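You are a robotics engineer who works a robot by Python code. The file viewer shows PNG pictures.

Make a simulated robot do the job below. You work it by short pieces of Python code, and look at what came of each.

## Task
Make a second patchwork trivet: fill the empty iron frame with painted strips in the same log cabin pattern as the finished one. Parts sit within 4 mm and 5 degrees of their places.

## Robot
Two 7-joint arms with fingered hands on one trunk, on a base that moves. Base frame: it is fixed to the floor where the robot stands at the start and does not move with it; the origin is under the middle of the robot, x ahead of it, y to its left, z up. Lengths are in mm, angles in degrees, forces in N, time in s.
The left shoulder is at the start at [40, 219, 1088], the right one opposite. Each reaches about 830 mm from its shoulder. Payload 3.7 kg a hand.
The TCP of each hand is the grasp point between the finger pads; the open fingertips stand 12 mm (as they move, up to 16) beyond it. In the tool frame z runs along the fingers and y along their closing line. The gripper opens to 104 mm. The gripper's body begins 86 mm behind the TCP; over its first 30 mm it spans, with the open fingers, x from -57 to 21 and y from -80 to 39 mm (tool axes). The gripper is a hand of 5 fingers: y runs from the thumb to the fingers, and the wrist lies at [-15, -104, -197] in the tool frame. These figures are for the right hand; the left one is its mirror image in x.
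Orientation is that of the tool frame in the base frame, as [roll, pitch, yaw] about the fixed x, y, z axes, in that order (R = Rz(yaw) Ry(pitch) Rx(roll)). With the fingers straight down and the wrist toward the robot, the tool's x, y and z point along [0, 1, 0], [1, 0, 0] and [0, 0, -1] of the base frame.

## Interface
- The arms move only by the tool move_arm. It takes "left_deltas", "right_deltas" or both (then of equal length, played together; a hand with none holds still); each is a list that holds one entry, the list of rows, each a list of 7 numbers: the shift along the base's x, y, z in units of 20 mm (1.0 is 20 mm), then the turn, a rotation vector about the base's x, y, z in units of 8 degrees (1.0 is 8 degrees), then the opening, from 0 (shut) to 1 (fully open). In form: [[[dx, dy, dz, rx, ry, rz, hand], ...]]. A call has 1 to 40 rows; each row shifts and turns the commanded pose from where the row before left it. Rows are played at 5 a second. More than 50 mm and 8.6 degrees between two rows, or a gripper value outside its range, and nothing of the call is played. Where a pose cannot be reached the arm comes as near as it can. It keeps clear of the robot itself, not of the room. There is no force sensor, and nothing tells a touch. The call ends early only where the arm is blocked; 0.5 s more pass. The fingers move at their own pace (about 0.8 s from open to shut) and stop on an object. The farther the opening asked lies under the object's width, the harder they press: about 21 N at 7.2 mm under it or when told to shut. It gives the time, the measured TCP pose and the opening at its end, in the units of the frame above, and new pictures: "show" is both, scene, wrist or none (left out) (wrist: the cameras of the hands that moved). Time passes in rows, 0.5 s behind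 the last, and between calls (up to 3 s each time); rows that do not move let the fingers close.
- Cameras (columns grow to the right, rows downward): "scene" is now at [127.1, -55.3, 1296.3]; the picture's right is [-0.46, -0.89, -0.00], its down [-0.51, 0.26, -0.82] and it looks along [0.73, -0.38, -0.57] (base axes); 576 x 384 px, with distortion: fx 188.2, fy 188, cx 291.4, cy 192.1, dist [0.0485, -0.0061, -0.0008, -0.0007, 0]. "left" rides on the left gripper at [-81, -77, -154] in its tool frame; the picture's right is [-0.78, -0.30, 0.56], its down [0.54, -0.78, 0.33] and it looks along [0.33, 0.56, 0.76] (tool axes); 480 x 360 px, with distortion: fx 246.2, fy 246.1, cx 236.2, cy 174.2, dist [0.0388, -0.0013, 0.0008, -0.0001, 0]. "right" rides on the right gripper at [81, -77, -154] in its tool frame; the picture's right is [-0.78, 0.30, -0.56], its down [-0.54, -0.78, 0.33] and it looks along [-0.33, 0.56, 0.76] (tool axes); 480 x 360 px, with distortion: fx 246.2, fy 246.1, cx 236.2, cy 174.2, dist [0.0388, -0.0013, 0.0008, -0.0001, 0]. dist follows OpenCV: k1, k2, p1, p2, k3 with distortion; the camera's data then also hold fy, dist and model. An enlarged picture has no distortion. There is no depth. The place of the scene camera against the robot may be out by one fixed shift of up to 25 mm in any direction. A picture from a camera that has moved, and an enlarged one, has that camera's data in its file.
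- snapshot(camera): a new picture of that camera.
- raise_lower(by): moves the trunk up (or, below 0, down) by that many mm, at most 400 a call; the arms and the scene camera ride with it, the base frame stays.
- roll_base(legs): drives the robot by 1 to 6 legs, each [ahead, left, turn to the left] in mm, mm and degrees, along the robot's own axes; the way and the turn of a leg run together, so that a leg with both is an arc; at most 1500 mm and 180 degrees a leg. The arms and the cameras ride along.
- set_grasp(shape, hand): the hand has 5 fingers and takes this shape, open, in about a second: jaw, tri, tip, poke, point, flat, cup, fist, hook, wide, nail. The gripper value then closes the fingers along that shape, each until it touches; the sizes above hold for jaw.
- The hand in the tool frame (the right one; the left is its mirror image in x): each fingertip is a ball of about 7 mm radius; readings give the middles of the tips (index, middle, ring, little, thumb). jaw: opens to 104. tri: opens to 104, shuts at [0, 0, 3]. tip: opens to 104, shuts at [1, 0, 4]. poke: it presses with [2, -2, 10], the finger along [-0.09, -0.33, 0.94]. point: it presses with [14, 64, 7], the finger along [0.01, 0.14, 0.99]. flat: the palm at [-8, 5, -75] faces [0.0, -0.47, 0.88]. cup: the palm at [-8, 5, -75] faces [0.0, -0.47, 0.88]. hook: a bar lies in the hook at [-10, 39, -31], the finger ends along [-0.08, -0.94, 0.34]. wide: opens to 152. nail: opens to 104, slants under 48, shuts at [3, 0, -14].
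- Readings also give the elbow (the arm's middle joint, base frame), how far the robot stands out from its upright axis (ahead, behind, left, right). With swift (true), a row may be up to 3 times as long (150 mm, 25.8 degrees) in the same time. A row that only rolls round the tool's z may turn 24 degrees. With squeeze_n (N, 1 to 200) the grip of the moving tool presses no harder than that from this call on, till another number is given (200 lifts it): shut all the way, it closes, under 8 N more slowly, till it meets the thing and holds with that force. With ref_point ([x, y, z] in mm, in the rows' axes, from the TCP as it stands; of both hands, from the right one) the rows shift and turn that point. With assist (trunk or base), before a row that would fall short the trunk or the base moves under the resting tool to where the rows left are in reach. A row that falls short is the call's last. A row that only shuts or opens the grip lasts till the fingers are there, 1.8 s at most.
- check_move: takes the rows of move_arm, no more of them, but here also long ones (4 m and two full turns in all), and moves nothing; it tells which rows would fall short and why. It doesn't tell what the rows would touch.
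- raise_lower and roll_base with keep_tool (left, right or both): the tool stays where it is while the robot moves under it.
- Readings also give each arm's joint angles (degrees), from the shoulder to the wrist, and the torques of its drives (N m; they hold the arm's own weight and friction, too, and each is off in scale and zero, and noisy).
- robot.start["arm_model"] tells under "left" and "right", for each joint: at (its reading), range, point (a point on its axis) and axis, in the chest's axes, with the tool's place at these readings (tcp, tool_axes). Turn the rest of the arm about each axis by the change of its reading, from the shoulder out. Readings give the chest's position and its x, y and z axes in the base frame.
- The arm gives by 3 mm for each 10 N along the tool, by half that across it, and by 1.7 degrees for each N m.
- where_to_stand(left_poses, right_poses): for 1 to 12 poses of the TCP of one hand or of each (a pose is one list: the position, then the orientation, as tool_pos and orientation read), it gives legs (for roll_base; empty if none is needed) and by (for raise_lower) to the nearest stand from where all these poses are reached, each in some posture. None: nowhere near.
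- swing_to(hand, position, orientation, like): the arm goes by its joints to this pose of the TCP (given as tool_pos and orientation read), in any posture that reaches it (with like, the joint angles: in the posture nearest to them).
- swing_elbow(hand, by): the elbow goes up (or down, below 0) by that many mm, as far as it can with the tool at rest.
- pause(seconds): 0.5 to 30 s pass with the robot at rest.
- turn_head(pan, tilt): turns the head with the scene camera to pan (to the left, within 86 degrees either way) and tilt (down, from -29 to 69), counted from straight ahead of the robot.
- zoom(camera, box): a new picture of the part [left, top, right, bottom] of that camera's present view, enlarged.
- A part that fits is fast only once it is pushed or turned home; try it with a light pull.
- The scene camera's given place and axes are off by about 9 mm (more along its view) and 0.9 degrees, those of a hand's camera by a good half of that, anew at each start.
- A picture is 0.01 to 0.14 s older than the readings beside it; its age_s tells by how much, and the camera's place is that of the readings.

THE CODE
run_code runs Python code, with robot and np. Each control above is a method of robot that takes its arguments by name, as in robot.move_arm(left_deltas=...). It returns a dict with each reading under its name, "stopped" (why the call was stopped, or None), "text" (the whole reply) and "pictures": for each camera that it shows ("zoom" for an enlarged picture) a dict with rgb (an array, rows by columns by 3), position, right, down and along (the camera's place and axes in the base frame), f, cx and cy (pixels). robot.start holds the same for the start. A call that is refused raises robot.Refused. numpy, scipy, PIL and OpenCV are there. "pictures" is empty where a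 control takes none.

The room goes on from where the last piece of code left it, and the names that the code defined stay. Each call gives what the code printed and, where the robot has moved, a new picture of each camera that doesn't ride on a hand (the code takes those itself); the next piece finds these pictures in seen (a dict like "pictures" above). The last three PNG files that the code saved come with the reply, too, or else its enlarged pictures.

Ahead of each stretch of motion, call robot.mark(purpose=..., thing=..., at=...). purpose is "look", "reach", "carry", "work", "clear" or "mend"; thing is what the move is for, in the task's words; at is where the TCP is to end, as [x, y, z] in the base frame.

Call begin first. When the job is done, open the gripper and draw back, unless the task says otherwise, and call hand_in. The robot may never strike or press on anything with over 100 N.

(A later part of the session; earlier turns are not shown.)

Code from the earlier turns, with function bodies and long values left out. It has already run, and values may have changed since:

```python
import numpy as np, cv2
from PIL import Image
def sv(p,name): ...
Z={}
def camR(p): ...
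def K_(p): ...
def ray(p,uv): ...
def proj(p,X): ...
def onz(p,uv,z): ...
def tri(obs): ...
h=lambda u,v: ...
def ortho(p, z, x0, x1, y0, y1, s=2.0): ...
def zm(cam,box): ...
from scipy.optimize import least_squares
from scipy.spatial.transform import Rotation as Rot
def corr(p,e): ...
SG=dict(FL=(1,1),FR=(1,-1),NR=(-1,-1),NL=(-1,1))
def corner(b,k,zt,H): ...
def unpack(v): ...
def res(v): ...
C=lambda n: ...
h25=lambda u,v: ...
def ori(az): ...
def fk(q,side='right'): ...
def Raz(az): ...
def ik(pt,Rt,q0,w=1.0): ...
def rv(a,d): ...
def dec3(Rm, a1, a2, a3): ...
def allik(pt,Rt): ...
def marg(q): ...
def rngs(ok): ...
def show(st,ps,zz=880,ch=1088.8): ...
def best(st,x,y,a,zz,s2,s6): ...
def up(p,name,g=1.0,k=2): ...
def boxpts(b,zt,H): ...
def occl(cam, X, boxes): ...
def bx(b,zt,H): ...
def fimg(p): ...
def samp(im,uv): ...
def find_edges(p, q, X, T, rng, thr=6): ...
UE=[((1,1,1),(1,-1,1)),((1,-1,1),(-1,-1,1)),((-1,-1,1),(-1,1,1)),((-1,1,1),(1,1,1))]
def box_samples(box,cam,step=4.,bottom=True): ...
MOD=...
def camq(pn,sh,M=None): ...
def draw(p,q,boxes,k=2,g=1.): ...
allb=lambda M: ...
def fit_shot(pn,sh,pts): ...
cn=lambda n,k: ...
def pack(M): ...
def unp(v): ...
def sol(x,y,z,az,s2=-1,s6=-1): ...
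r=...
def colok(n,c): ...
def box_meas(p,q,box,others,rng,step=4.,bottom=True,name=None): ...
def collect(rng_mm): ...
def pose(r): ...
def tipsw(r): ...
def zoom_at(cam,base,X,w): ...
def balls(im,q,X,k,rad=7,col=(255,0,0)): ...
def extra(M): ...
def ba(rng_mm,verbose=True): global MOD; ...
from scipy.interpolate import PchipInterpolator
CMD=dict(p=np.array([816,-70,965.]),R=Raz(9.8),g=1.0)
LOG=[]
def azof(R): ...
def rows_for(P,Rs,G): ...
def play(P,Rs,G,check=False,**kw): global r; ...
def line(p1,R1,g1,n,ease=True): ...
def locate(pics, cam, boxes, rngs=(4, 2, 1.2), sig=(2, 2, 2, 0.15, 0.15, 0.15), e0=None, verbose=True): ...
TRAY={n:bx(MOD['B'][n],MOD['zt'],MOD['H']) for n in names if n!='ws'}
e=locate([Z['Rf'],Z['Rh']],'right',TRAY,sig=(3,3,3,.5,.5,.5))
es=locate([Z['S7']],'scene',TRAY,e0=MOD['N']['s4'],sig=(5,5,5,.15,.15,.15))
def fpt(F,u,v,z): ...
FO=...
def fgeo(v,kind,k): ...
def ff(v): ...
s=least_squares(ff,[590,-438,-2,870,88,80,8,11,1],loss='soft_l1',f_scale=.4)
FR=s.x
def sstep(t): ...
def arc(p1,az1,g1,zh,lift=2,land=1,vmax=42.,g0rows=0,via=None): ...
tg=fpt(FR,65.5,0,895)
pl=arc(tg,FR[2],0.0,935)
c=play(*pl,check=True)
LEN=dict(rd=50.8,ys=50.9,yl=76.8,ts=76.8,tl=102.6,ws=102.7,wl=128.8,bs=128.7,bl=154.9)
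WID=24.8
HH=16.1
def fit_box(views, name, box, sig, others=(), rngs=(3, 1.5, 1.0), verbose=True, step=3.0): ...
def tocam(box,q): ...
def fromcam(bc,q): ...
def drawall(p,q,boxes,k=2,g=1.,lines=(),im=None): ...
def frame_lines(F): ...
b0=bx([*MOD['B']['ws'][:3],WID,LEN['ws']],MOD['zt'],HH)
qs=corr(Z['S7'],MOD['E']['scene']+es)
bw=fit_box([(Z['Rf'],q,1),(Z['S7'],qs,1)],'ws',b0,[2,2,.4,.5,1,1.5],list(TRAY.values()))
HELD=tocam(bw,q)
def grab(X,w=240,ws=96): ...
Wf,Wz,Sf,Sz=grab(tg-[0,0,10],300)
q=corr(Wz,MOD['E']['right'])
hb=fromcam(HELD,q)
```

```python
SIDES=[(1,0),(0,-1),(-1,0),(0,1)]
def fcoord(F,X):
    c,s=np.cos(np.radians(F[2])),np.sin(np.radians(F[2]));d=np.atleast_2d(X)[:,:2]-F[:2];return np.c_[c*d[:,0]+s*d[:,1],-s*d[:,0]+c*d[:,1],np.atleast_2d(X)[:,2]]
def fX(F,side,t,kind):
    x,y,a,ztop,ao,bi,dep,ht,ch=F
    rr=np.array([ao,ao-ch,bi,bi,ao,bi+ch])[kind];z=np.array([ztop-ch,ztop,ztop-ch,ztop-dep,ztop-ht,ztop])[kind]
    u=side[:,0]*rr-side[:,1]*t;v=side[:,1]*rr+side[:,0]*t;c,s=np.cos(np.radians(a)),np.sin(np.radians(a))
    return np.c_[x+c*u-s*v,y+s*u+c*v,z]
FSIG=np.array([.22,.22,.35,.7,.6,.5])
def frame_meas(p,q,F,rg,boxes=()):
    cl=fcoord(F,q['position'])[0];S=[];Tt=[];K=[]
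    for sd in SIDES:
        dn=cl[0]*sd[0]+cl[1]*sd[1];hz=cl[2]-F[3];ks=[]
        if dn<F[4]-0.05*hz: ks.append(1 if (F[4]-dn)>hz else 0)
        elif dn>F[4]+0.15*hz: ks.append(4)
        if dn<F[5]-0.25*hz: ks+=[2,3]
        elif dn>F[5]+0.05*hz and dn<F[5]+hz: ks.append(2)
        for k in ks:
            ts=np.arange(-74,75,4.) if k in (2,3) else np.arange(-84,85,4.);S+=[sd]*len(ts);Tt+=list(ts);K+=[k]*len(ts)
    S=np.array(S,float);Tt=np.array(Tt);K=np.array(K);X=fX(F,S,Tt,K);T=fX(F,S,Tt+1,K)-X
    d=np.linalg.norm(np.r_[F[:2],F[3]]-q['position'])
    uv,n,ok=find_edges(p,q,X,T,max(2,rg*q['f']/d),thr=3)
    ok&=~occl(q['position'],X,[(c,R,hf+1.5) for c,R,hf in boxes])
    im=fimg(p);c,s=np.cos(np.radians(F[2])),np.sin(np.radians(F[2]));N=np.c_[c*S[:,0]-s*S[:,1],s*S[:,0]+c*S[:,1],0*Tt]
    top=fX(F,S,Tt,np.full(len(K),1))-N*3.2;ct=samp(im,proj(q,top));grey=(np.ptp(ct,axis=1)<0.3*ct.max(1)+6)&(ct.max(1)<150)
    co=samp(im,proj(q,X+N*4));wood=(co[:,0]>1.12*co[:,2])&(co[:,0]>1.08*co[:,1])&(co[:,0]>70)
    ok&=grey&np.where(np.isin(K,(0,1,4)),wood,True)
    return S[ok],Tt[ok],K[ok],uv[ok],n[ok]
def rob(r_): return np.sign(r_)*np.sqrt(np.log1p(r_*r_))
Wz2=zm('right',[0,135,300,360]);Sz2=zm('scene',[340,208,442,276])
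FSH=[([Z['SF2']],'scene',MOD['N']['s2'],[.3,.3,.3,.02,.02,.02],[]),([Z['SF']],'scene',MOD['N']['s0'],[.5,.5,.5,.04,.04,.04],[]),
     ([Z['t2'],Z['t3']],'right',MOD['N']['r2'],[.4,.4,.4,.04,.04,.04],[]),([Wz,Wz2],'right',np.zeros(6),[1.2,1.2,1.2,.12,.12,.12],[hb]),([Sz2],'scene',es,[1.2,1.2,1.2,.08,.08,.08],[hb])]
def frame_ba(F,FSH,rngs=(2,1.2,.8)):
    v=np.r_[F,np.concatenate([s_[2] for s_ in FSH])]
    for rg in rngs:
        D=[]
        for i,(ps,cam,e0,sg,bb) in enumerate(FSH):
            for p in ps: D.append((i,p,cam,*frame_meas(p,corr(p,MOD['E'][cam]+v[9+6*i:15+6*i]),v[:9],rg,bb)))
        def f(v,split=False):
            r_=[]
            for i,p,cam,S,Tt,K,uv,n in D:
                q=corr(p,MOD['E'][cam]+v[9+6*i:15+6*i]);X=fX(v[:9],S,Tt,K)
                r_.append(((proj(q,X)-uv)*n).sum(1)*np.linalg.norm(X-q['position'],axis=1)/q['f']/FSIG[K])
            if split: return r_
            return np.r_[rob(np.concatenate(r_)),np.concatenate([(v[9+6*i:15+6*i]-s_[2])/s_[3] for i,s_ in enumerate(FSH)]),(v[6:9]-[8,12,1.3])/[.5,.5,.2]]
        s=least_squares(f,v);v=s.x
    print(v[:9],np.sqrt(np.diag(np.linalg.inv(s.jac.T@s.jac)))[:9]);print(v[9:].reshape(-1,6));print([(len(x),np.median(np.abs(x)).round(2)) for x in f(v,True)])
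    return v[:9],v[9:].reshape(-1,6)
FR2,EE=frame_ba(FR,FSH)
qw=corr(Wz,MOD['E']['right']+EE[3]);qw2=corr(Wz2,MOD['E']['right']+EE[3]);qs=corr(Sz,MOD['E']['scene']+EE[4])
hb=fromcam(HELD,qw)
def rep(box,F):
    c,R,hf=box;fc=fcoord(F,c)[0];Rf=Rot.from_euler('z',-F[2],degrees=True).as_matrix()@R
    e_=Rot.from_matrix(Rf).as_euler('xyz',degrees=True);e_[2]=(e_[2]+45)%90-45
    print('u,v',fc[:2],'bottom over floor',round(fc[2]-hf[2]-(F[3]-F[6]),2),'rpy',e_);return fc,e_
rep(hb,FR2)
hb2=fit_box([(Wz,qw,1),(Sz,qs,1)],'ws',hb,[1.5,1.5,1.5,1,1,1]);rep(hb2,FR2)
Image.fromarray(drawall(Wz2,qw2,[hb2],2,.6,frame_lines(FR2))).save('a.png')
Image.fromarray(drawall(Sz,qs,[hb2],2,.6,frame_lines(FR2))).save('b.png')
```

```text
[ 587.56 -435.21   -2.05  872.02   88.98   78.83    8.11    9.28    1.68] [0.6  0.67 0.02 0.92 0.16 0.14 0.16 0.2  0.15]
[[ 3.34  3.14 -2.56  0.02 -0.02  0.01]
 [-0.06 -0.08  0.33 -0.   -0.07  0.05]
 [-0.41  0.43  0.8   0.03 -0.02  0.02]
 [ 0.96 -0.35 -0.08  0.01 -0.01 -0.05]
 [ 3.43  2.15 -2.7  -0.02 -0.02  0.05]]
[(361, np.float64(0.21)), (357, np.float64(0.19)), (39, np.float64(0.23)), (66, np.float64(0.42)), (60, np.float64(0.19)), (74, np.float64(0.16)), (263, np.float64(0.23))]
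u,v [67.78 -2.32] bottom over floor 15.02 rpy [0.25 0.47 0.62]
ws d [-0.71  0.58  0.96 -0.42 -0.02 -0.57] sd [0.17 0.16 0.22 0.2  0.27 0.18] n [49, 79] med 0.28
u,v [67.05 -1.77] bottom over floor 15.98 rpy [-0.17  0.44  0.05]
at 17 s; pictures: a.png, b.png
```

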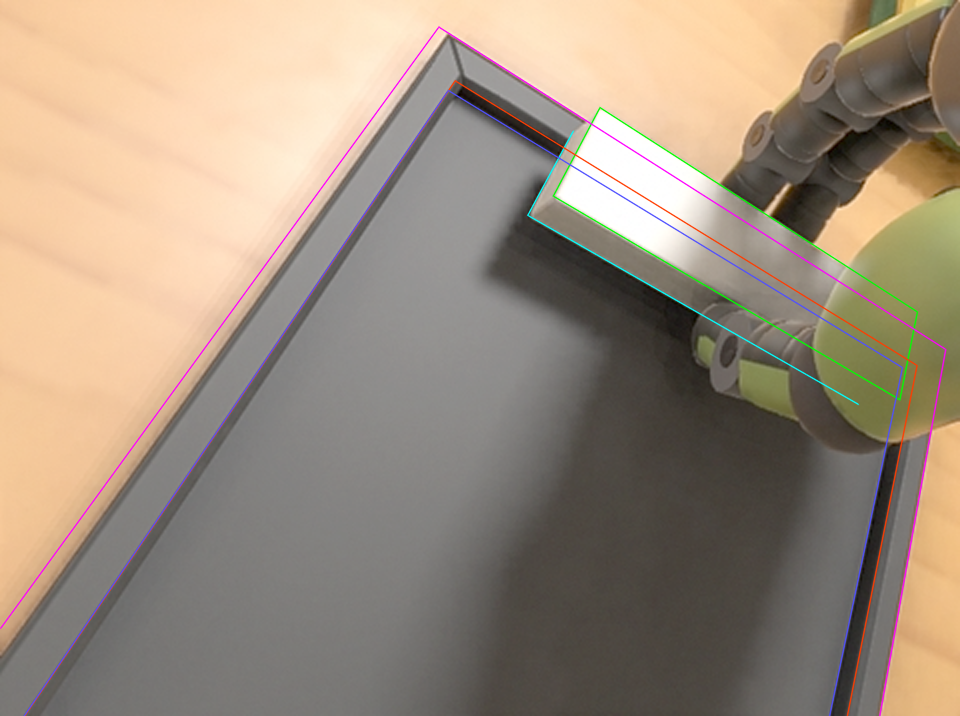

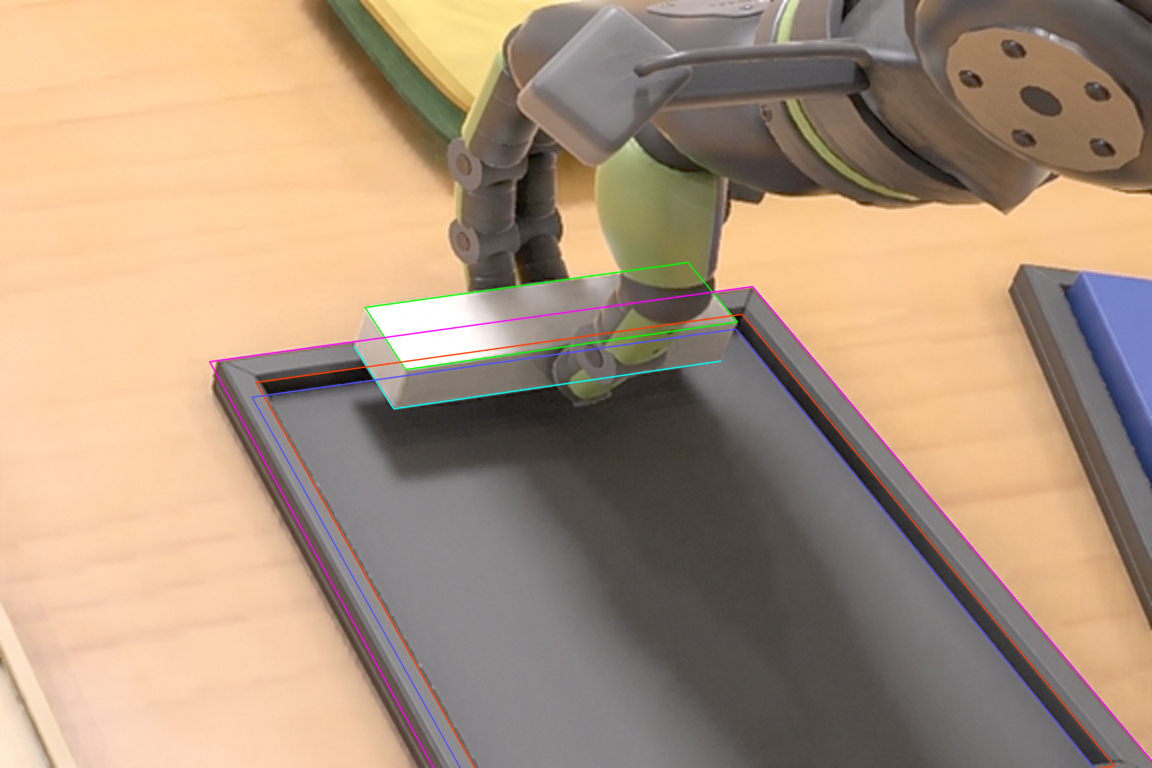

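```python
K1=zm('right',[118,135,198,195]);K2=zm('right',[0,290,80,350]);K3=zm('right',[235,280,315,340])
for p,f in zip((K1,K2,K3),'abc'): up(p,f,.55)
```

```text
at 17 s; pictures: a.png, b.png, c.png
```

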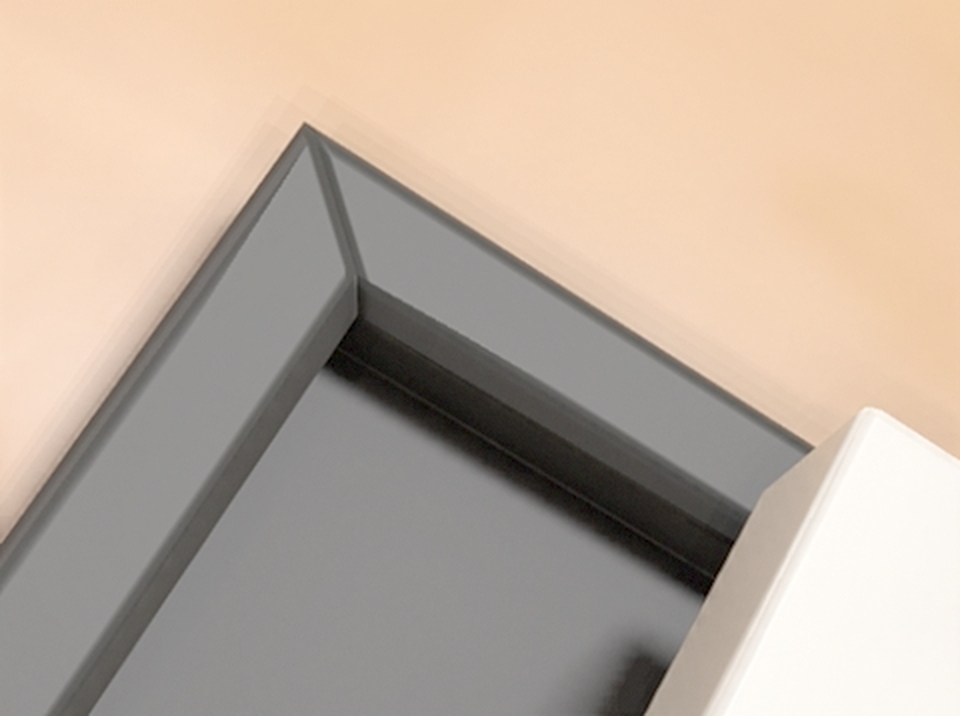

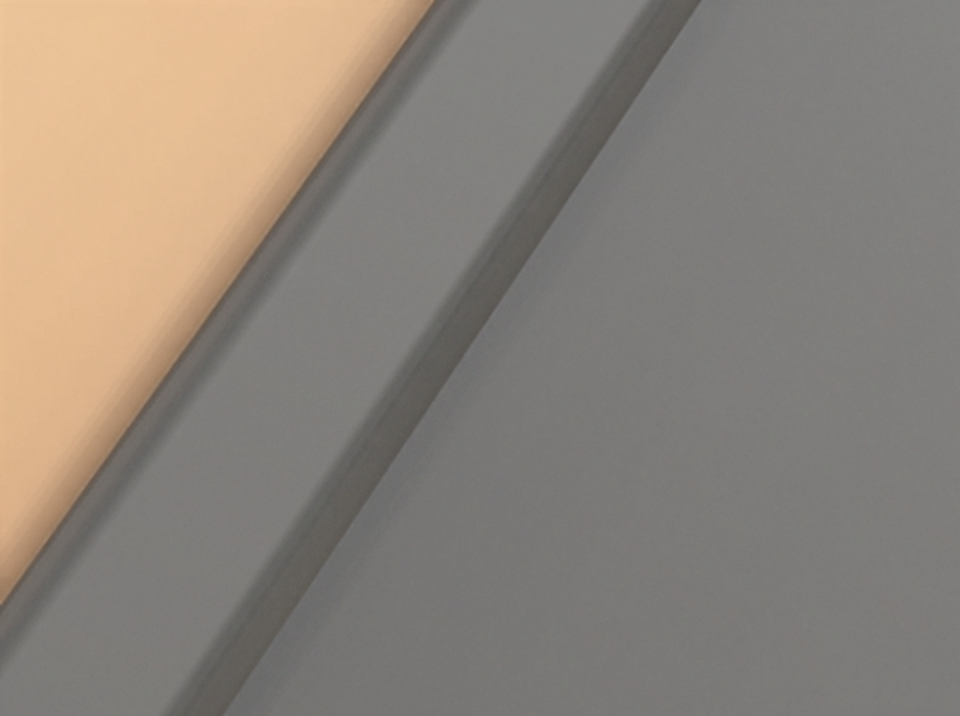

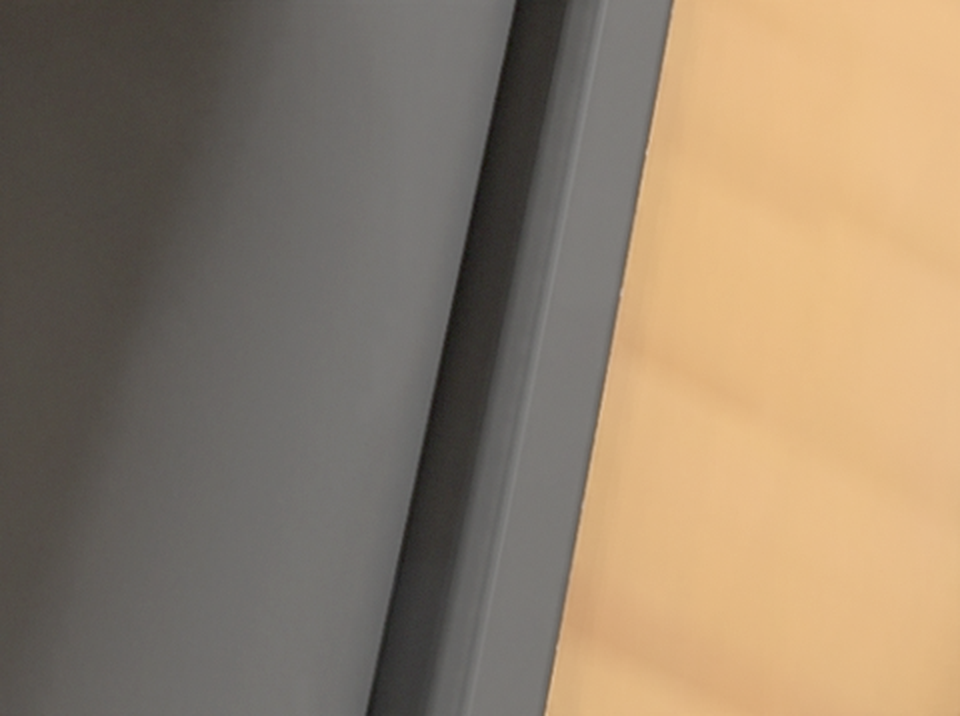

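```python
# F: x,y,yaw,ztop,ao,bi,dep,ht,co,cw,cd
def fX(F,side,t,kind):
    x,y,a,ztop,ao,bi,dep,ht,co,cw,cd=F
    rr=np.array([ao,ao-co,bi,bi,ao,bi+cw])[kind];z=np.array([ztop-co,ztop,ztop-cd,ztop-dep,ztop-ht,ztop])[kind]
    u=side[:,0]*rr-side[:,1]*t;v=side[:,1]*rr+side[:,0]*t;c,s=np.cos(np.radians(a)),np.sin(np.radians(a))
    return np.c_[x+c*u-s*v,y+s*u+c*v,z]
def frame_lines(F):
    out=[]
    for kind,col,rr in ((0,(255,0,255),F[4]),(2,(255,60,0),F[5])):
        for sd in SIDES:
            X=fX(F,np.array([sd,sd],float),np.array([-rr,rr]),np.array([kind,kind]));out.append((X[0],X[1],col))
    return out
def frame_meas(p,q,F,rg,boxes=()):
    cl=fcoord(F,q['position'])[0];S=[];Tt=[];K=[]
    for sd in SIDES:
        dn=cl[0]*sd[0]+cl[1]*sd[1];hz=cl[2]-F[3];ks=[]
        if dn<F[4]+0.02*hz: ks.append(1 if (F[4]-dn)>hz else 0)
        else: ks.append(4)
        if dn<F[5]-0.25*hz: ks+=[2]+([3] if sd==(0,-1) else [])
        elif F[5]-.02*hz<dn<F[5]+.3*hz: ks.append(2)
        for k in ks:
            ts=np.arange(-74,75,4.) if k in (2,3) else np.arange(-84,85,4.);S+=[sd]*len(ts);Tt+=list(ts);K+=[k]*len(ts)
    S=np.array(S,float);Tt=np.array(Tt);K=np.array(K);X=fX(F,S,Tt,K);T=fX(F,S,Tt+1,K)-X
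    d=np.linalg.norm(np.r_[F[:2],F[3]]-q['position'])
    uv,n,ok=find_edges(p,q,X,T,max(2,rg*q['f']/d),thr=3)
    ok&=~occl(q['position'],X,[(c,R,hf+1.5) for c,R,hf in boxes])
    im=fimg(p);c,s=np.cos(np.radians(F[2])),np.sin(np.radians(F[2]));N=np.c_[c*S[:,0]-s*S[:,1],s*S[:,0]+c*S[:,1],0*Tt]
    top=fX(F,S,Tt,np.full(len(K),1))-N*2.8;ct=samp(im,proj(q,top));grey=(np.ptp(ct,axis=1)<0.3*ct.max(1)+6)&(ct.max(1)<150)
    co=samp(im,proj(q,X+N*4));wood=(co[:,0]>1.12*co[:,2])&(co[:,0]>1.08*co[:,1])&(co[:,0]>70)
    ok&=grey&np.where(np.isin(K,(0,1,4)),wood,True)
    return S[ok],Tt[ok],K[ok],uv[ok],n[ok]
FSIG=np.array([.2,.2,.4,.5,.7,.5])
ML=[(K2,(0,1),0,[(435,0),(0,605)]),(K2,(0,1),1,[(468,0),(0,672)]),(K2,(0,1),5,[(655,0),(170,716)]),(K2,(0,1),2,[(702,0),(225,716)]),
(K3,(0,-1),3,[(515,0),(367,716)]),(K3,(0,-1),2,[(572,0),(428,716)]),(K3,(0,-1),5,[(606,0),(468,716)]),(K3,(0,-1),0,[(673,0),(545,716)]),
(K1,(1,0),0,[(305,122),(812,447)]),(K1,(1,0),5,[(367,282),(750,513)]),(K1,(1,0),2,[(358,315),(733,545)]),(K1,(1,0),3,[(338,348),(715,580)]),
(K1,(0,1),0,[(305,122),(0,543)]),(K1,(0,1),5,[(347,275),(48,716)]),(K1,(0,1),2,[(358,315),(90,716)])]
def mlres(F,e):
    r_=[]
    for p,sd,k,us in ML:
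        q=corr(p,MOD['E']['right']+e);X=fX(F,np.array([sd,sd],float),np.array([0,50.]),np.array([k,k]));t=X[1]-X[0]
        for u in us:
            d=ray(q,h(*u))[0];nn=np.cross(t,d);r_.append((X[0]-q['position'])@nn/np.linalg.norm(nn))
    return np.array(r_)
def frame_ba(F,FSH,rngs=(1.5,1.0,.7)):
    nf=11;v=np.r_[F,np.concatenate([s_[2] for s_ in FSH])];ee=lambda v,i:v[nf+6*i:nf+6+6*i]
    for rg in rngs:
        D=[]
        for i,(ps,cam,e0,sg,bb) in enumerate(FSH):
            for p in ps: D.append((i,p,cam,*frame_meas(p,corr(p,MOD['E'][cam]+ee(v,i)),v[:nf],rg,bb)))
        def f(v,split=False):
            r_=[]
            for i,p,cam,S,Tt,K,uv,n in D:
                q=corr(p,MOD['E'][cam]+ee(v,i));X=fX(v[:nf],S,Tt,K)
                r_.append(((proj(q,X)-uv)*n).sum(1)*np.linalg.norm(X-q['position'],axis=1)/q['f']/FSIG[K])
            if split: return r_
            return np.r_[rob(np.concatenate(r_)),np.concatenate([(ee(v,i)-s_[2])/s_[3] for i,s_ in enumerate(FSH)]),(v[6:11]-[8,11.5,.9,2,2.5])/[.5,.7,.3,.5,.7],mlres(v[:nf],ee(v,3))/.08]
        s=least_squares(f,v);v=s.x
    print(v[:nf],np.sqrt(np.diag(np.linalg.inv(s.jac.T@s.jac)))[:nf]);print(v[nf:].reshape(-1,6));print([(len(x),float(np.median(np.abs(x)).round(2))) for x in f(v,True)]);print(mlres(v[:nf],ee(v,3)))
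    return v[:nf],v[nf:].reshape(-1,6)
FR2,EE=frame_ba(np.r_[FR[:4],87.5,79,8,11.5,.9,2,2.5],FSH)
qw=corr(Wz,MOD['E']['right']+EE[3]);qw2=corr(Wz2,MOD['E']['right']+EE[3]);qs=corr(Sz,MOD['E']['scene']+EE[4])
hb=fromcam(HELD,qw);rep(hb,FR2)
hb2=fit_box([(Wz,qw,1),(Sz,qs,1)],'ws',hb,[1.5,1.5,1.5,1,1,1]);rep(hb2,FR2)
Image.fromarray(drawall(Wz2,qw2,[hb2],2,.6,frame_lines(FR2))).save('a.png')
Image.fromarray(drawall(Sz2,corr(Sz2,MOD['E']['scene']+EE[4]),[hb2],2,.6,frame_lines(FR2))).save('b.png')
```

```text
[ 588.75 -436.76   -2.06  871.21   88.04   78.28    8.1    12.65    1.42    1.76    1.91] [0.57 0.66 0.03 0.93 0.22 0.19 0.08 0.36 0.06 0.04 0.07]
[[ 3.39  3.24 -2.71  0.02 -0.02  0.01]
 [-0.37 -0.25  0.68 -0.04 -0.03  0.02]
 [-0.3   0.45  0.68  0.03 -0.02  0.01]
 [ 0.83 -0.66  0.27 -0.03  0.02 -0.1 ]
 [ 3.3   2.64 -2.29 -0.01 -0.    0.01]]
[(246, 0.09), (245, 0.13), (26, 0.24), (57, 0.28), (91, 0.54), (133, 0.47), (181, 0.09)]
[-0.14 -0.08  0.09 -0.19 -0.03 -0.01 -0.06 -0.1   0.02  0.13  0.2   0.08  0.1   0.08  0.05  0.12  0.06 -0.07 -0.38  0.04 -0.09 -0.01  0.12  0.03
 -0.26 -0.08  0.08  0.11 -0.17 -0.15]
u,v [66.83 -0.8 ] bottom over floor 15.61 rpy [0.2  0.5  0.63]
ws d [-0.47  0.07  0.45 -0.43 -0.12 -0.57] sd [0.17 0.16 0.22 0.19 0.27 0.18] n [49, 77] med 0.29
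u,v [66.36 -0.74] bottom over floor 16.06 rpy [-0.23  0.37  0.06]
at 17 s; pictures: a.png, b.png
```

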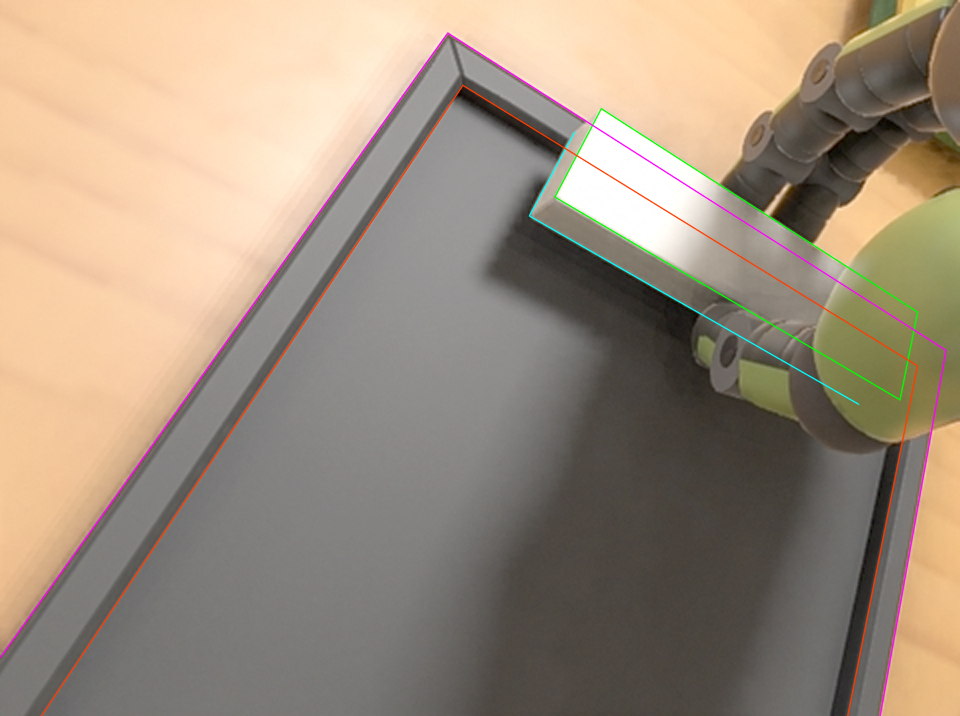

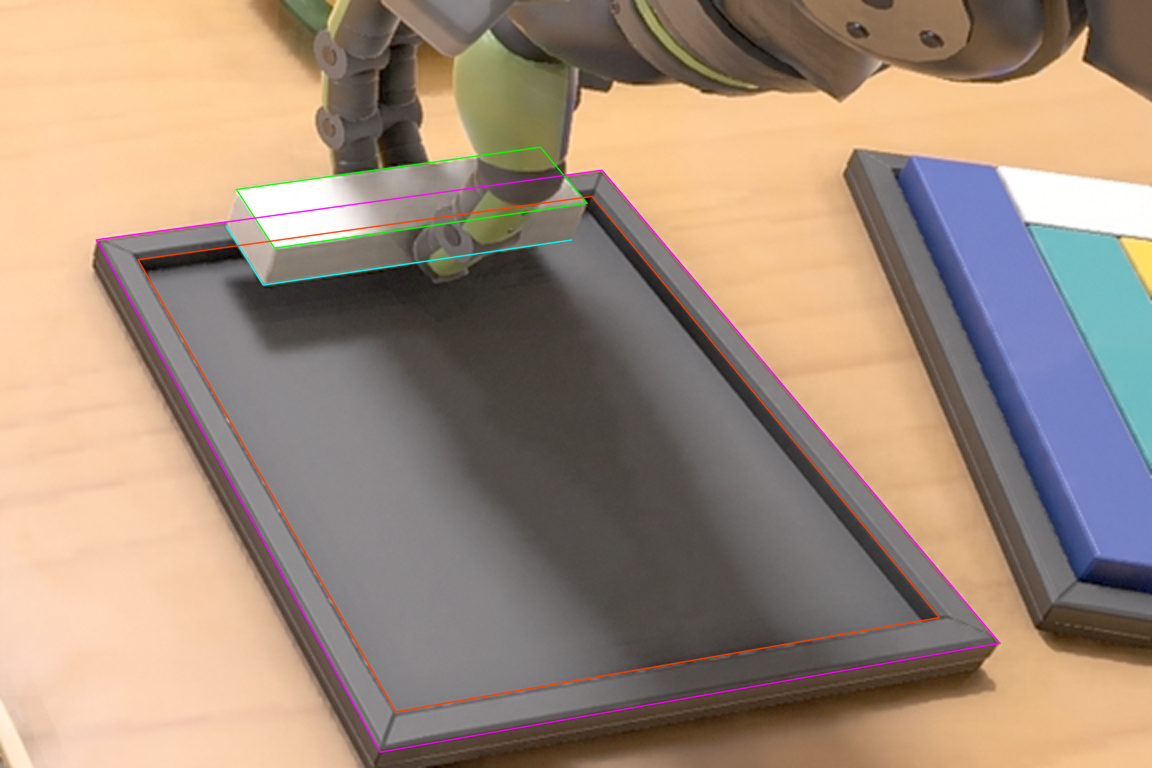

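```python
FR=FR2.copy();ES=EE[4].copy()
def lower(du,dv,dyaw,dz,n=5,pivot=None,tilt=(0,0)):
    # shift in frame axes; sideways part is done in the first 2 rows
    d=fpt(FR,du,dv,0)-fpt(FR,0,0,0);k=np.arange(1,n+1);sl=sstep(k/2.);sz=sstep(k/n)
    w=np.radians(Rot.from_euler('z',FR[2],degrees=True).apply([tilt[0],tilt[1],dyaw]))
    P=[CMD['p']+d*a+[0,0,dz*b] for a,b in zip(sl,sz)];Rs=[Rot.from_rotvec(w*a).as_matrix()@CMD['R'] for a in sl]
    return P,Rs,[CMD['g']]*n
PLACED={}
def register(pics,cam,e0,sig,held=(),rngs=(2.5,1.2,.8),use_placed=True):
    e=e0.copy()
    for rg in rngs:
        D=[];Db=[]
        for p in pics:
            q=corr(p,MOD['E'][cam]+e);D.append((p,*frame_meas(p,q,FR,rg,list(held)+list(PLACED.values()))))
            if use_placed:
                for n,bb in PLACED.items():
                    d=np.linalg.norm(bb[0]-q['position'])
                    U,K,uv,nn=box_meas(p,q,bb,[PLACED[o] for o in PLACED if o!=n]+list(held),max(2,rg*q['f']/d),4.,bottom=False,name=n)
                    if len(U)>3: Db.append((p,bb[0]+(U*bb[2])@bb[1].T,K,uv,nn,d/q['f']))
        def f(e):
            r_=[]
            for p,S,Tt,K,uv,n in D:
                q=corr(p,MOD['E'][cam]+e);X=fX(FR,S,Tt,K)
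                if len(K): r_.append(((proj(q,X)-uv)*n).sum(1)*np.linalg.norm(X-q['position'],axis=1)/q['f']/FSIG[K])
            for p,X,K,uv,nn,s in Db: r_.append(((proj(corr(p,MOD['E'][cam]+e),X)-uv)*nn).sum(1)*s/np.array([.3,.4,.7,.4])[K])
            return np.r_[rob(np.concatenate(r_)),(e-e0)/sig]
        s=least_squares(f,e);e=s.x
    Rc=camR(pics[0]);cv=np.linalg.inv(s.jac.T@s.jac)
    print(cam,'shift',Rc.T@e[:3],'rot',e[3:],'sd',np.sqrt(np.diag(cv))[:3],'n',len(s.fun),'med',np.median(np.abs(s.fun)).round(2));return e
def measure(name,held=True,box=None,sig=(1.2,1.2,1.2,1,1,1),wz=None,save=True):
    global V
    Wf=robot.snapshot(camera='right')['pictures']['right'];Sf=robot.snapshot(camera='scene')['pictures']['scene']
    hb=fromcam(HELD,corr(Wf,MOD['E']['right'])) if box is None else box
    Wa=zoom_at('right',Wf,hb[0],220);Wb=zoom_at('right',Wf,fpt(FR,0,0,FR[3]),400);Sa=zoom_at('scene',Sf,fpt(FR,0,0,FR[3]+5),102)
    ew=register([Wb],'right',np.zeros(6),[1.3,1.3,1.3,.12,.12,.12],[hb]);es=register([Sa],'scene',ES,[1.3,1.3,1.3,.06,.06,.06],[hb])
    qa,qb,qs=corr(Wa,MOD['E']['right']+ew),corr(Wb,MOD['E']['right']+ew),corr(Sa,MOD['E']['scene']+es)
    if box is None: hb=fromcam(HELD,qa);print('  by grip:',end=' ');rep(hb,FR)
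    hb=fit_box([(Wa,qa,1),(Sa,qs,1)],name,hb,sig,[PLACED[o] for o in PLACED if o!=name]);print('  fitted:',end=' ');fc,e_=rep(hb,FR)
    bs_=[hb]+[PLACED[o] for o in PLACED if o!=name]
    if save:
        Image.fromarray(drawall(Wa,qa,bs_,2,.6,frame_lines(FR))).save('a.png');Image.fromarray(drawall(Wb,qb,bs_,2,.6,frame_lines(FR))).save('b.png');Image.fromarray(drawall(Sa,qs,bs_,2,.6,frame_lines(FR))).save('c.png')
    V=dict(Wf=Wf,Sf=Sf,Wa=Wa,Wb=Wb,Sa=Sa,qa=qa,qb=qb,qs=qs,ew=ew,es=es,hb=hb,fc=fc,rpy=e_)
    return hb
HELD=tocam(hb2,qw)
play(*lower(-1.2,0.75,-0.15,-12.8))
hb=measure('ws')
```

```text
t 18.5 stopped None cmd [ 653.08 -438.64  882.2 ] -2.21 err [ 0.42 -0.66  2.3 ] [ 0.2  -0.11 -0.19] gap 20.8 q [76.9, 97.5, -94.5, 104.2, 65.1, -40.1, 37.0]
  tips [[9.0, 17.4, 4.2], [-8.7, 17.1, 4.1], [-24.9, -3.6, -66.2], [-37.1, -4.8, -70.6], [-0.4, -17.9, 3.7]]
right shift [ 0.04 -0.16  0.89] rot [-0.   -0.07 -0.03] sd [0.4  0.35 0.26] n 136 med 0.22
scene shift [-3.9  -2.6  -0.99] rot [-0.02 -0.    0.01] sd [0.49 0.51 0.64] n 192 med 0.1
  by grip: u,v [65.13  0.54] bottom over floor 6.32 rpy [-0.18  0.05 -0.37]
ws d [-0.38  0.75  0.52 -0.36 -0.07  0.55] sd [0.16 0.17 0.22 0.21 0.28 0.18] n [53, 78] med 0.23
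  fitted: u,v [64.72  1.28] bottom over floor 6.84 rpy [-0.53 -0.03  0.18]
at 18 s; pictures: scene, a.png, b.png, c.png
```

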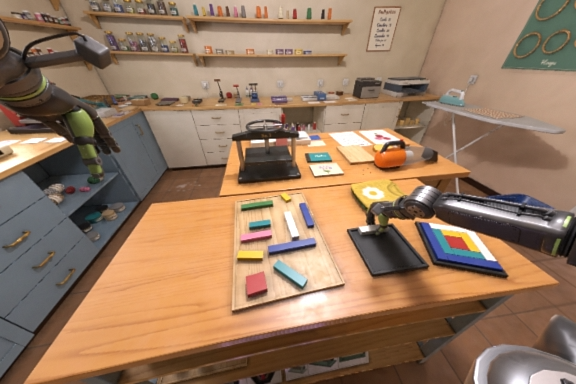

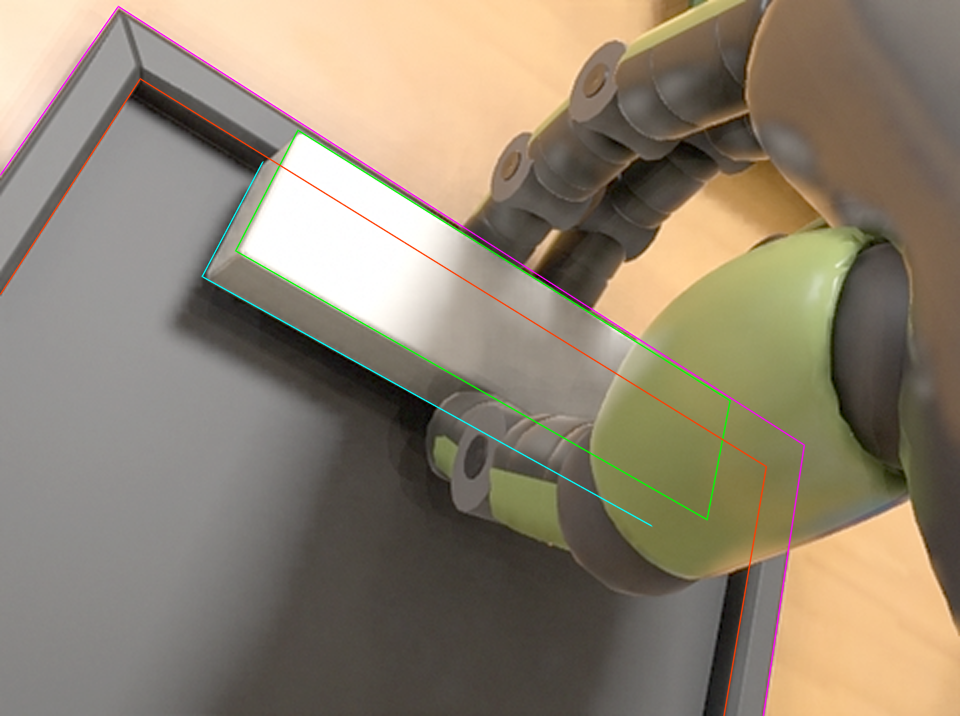

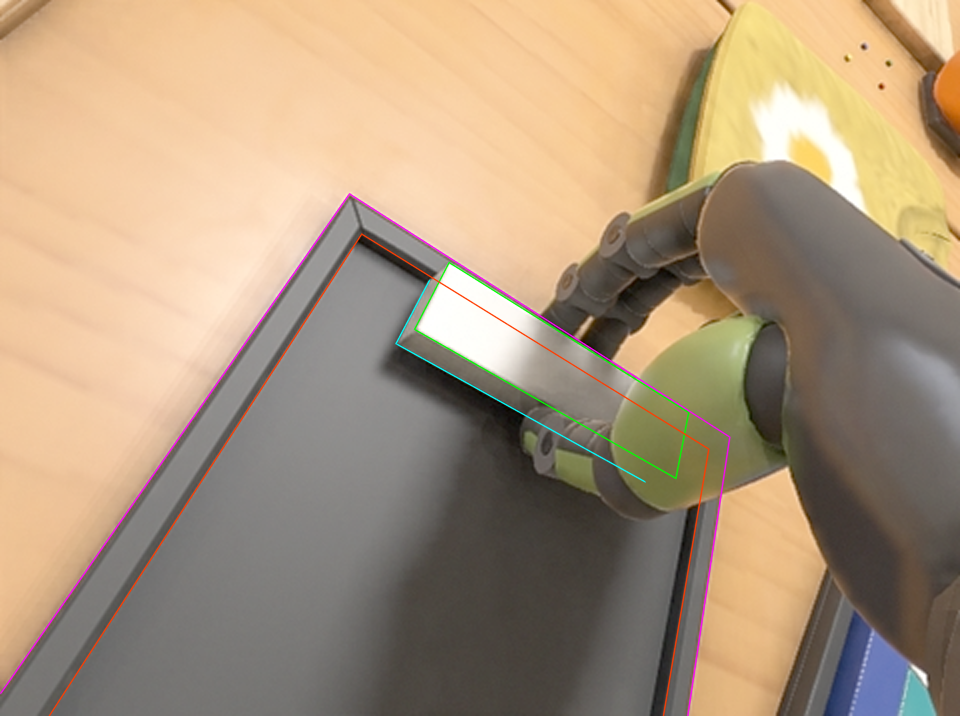

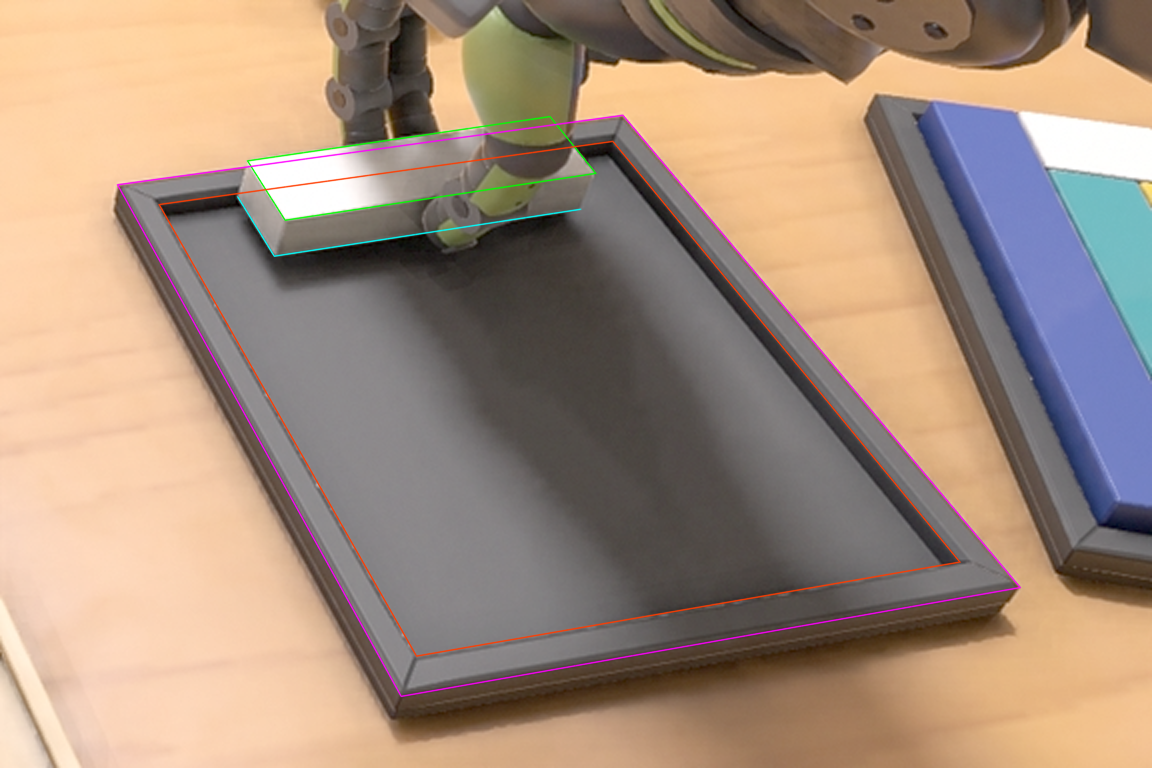

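```python
def force(r1,r0):
    q=np.array(r1['right_joint angles']);p,R,pts,axs=fk(q);Rc=np.array(r1['chest axes']).T
    J=np.cross(axs,p-pts)/1000.;dt=np.array(r1['right_joint torques'])-np.array(r0['right_joint torques'])
    w=1/np.array([.5,.5,.3,.3,.1,.1,.05])
    F=np.linalg.lstsq(J*w[:,None],-dt*w,rcond=None)[0];print('dtau',dt,'force on hand',Rc@F)
force(LOG[-1][1],LOG[-2][1])
T=tipsw(r);k1=zoom_at('right',V['Wf'],T[:2].mean(0),80);k2=zoom_at('scene',V['Sf'],T[[0,4]].mean(0)+[0,10,0],48);k3=zoom_at('right',V['Wf'],fpt(FR,76,52,FR[3]),60)
up(k1,'a',.5);up(k2,'b',.5);up(k3,'c',.5)
```

```text
dtau [-4.07 -0.5  -2.95 -0.78  0.15 -0.43 -0.22] force on hand [-2.58  0.63  9.81]
at 18 s; pictures: a.png, b.png, c.png
```

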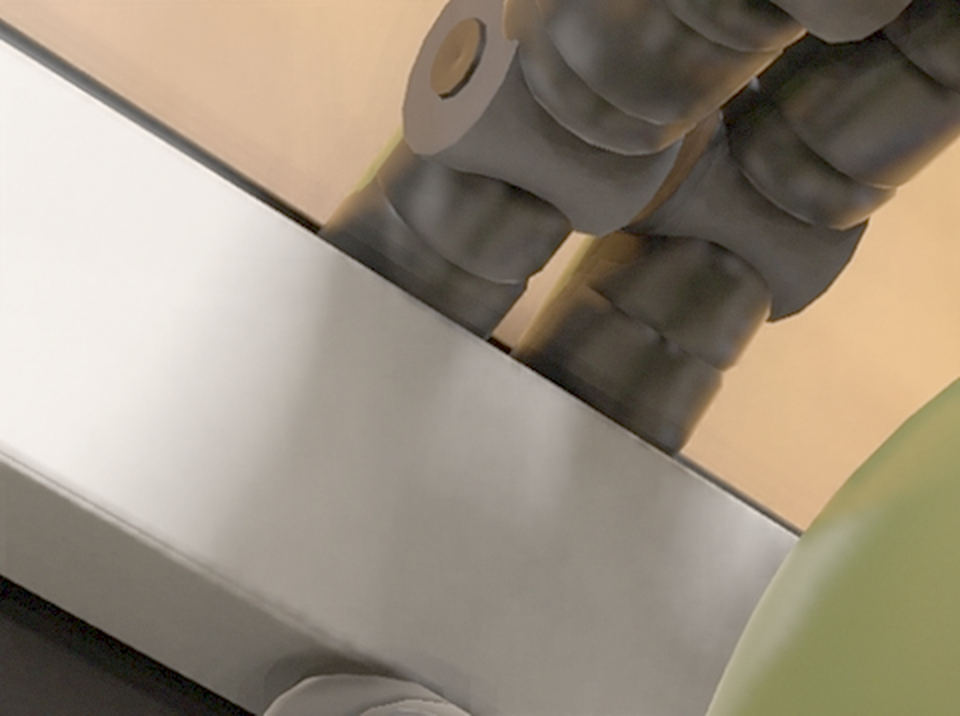

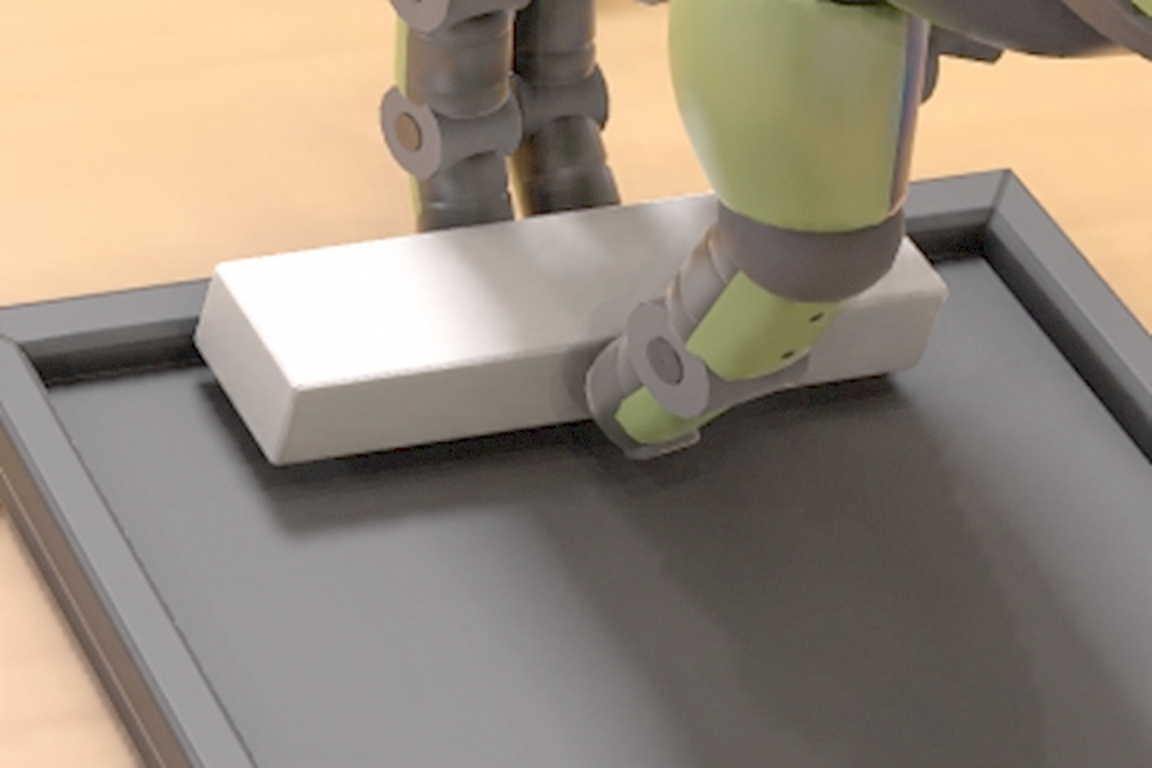

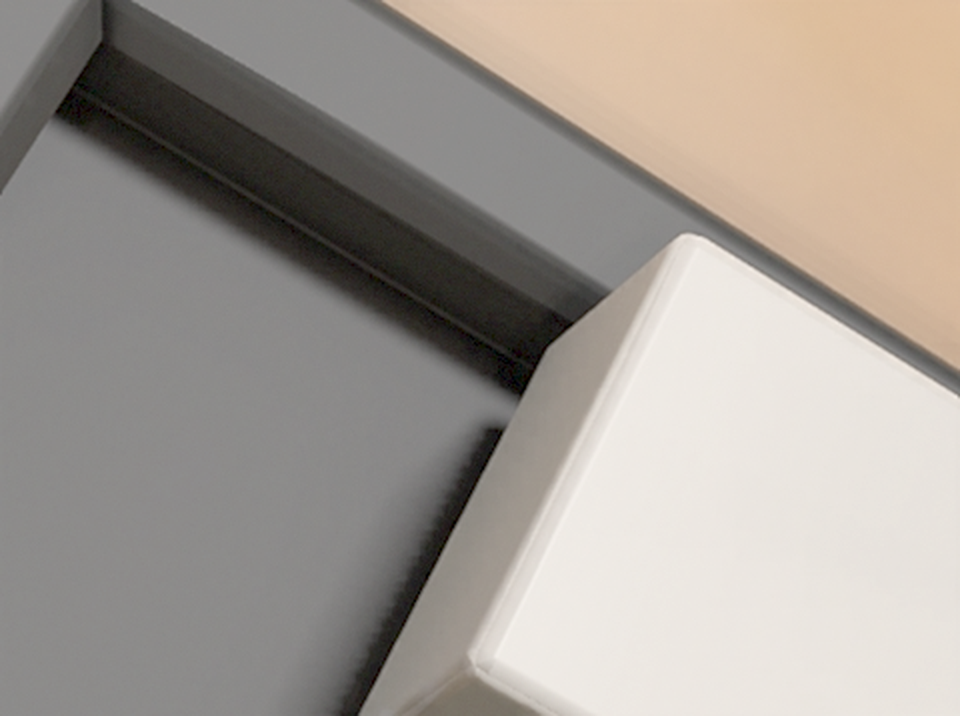

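```python
R_HOVER=LOG[-2][1]
P,Rs,G=lower(0.3,-0.8,0,3.6,n=2)
P+=[P[-1]]*2;Rs+=[Rs[-1]]*2;G+=[0,0.33]
play(P,Rs,G);force(r,R_HOVER)
def nominal(n):
    u,v,al=dict(ws=(65,0,'y'),bs=(-65,-13,'y'),wl=(13,-65,'x'),bl=(0,65,'x'),ys=(39,0,'y'),yl=(13,-39,'x'),ts=(-39,-13,'y'),tl=(0,39,'x'),rd=(0,0,'y'))[n]
    w=LEN['rd'] if n=='rd' else WID
    return u,v,((w,LEN[n]) if al=='y' else (LEN[n],w))
def seat(n,u=None,v=None):
    u0,v0,(sx,sy)=nominal(n);c=fpt(FR,u0 if u is None else u,v0 if v is None else v,0)
    return bx([c[0],c[1],FR[2],sx,sy],FR[3]-FR[6]+HH,HH)
hb=measure('ws',box=seat('ws'),sig=(2,2,1,1,1,2))
```

```text
t 20.5 stopped None cmd [ 653.35 -439.45  885.8 ] -2.21 err [ 0.55 -1.25 -0.5 ] [ 0.11  0.2  -0.09] gap 33.0 q [76.9, 97.6, -94.2, 104.1, 65.7, -40.6, 36.4]
  tips [[8.8, 25.2, 4.0], [-8.8, 24.5, 4.2], [-25.0, -6.8, -56.6], [-37.2, -8.3, -62.8], [-0.6, -24.6, 2.7]]
dtau [-0.47  0.3  -0.06 -0.29  0.04  0.06 -0.07] force on hand [-0.38  0.24  0.52]
right shift [0.13 0.56 0.4 ] rot [ 0.01 -0.05 -0.02] sd [0.34 0.33 0.23] n 150 med 0.19
scene shift [-4.02 -2.48 -1.07] rot [-0.01  0.    0.  ] sd [0.49 0.51 0.63] n 191 med 0.09
ws d [-0.27 -0.95  0.94 -0.36 -0.4  -0.31] sd [0.14 0.15 0.19 0.15 0.26 0.12] n [54, 95] med 0.27
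  fitted: u,v [64.77 -0.96] bottom over floor 0.94 rpy [-0.35 -0.41 -0.31]
at 20 s; pictures: scene, a.png, b.png, c.png
```

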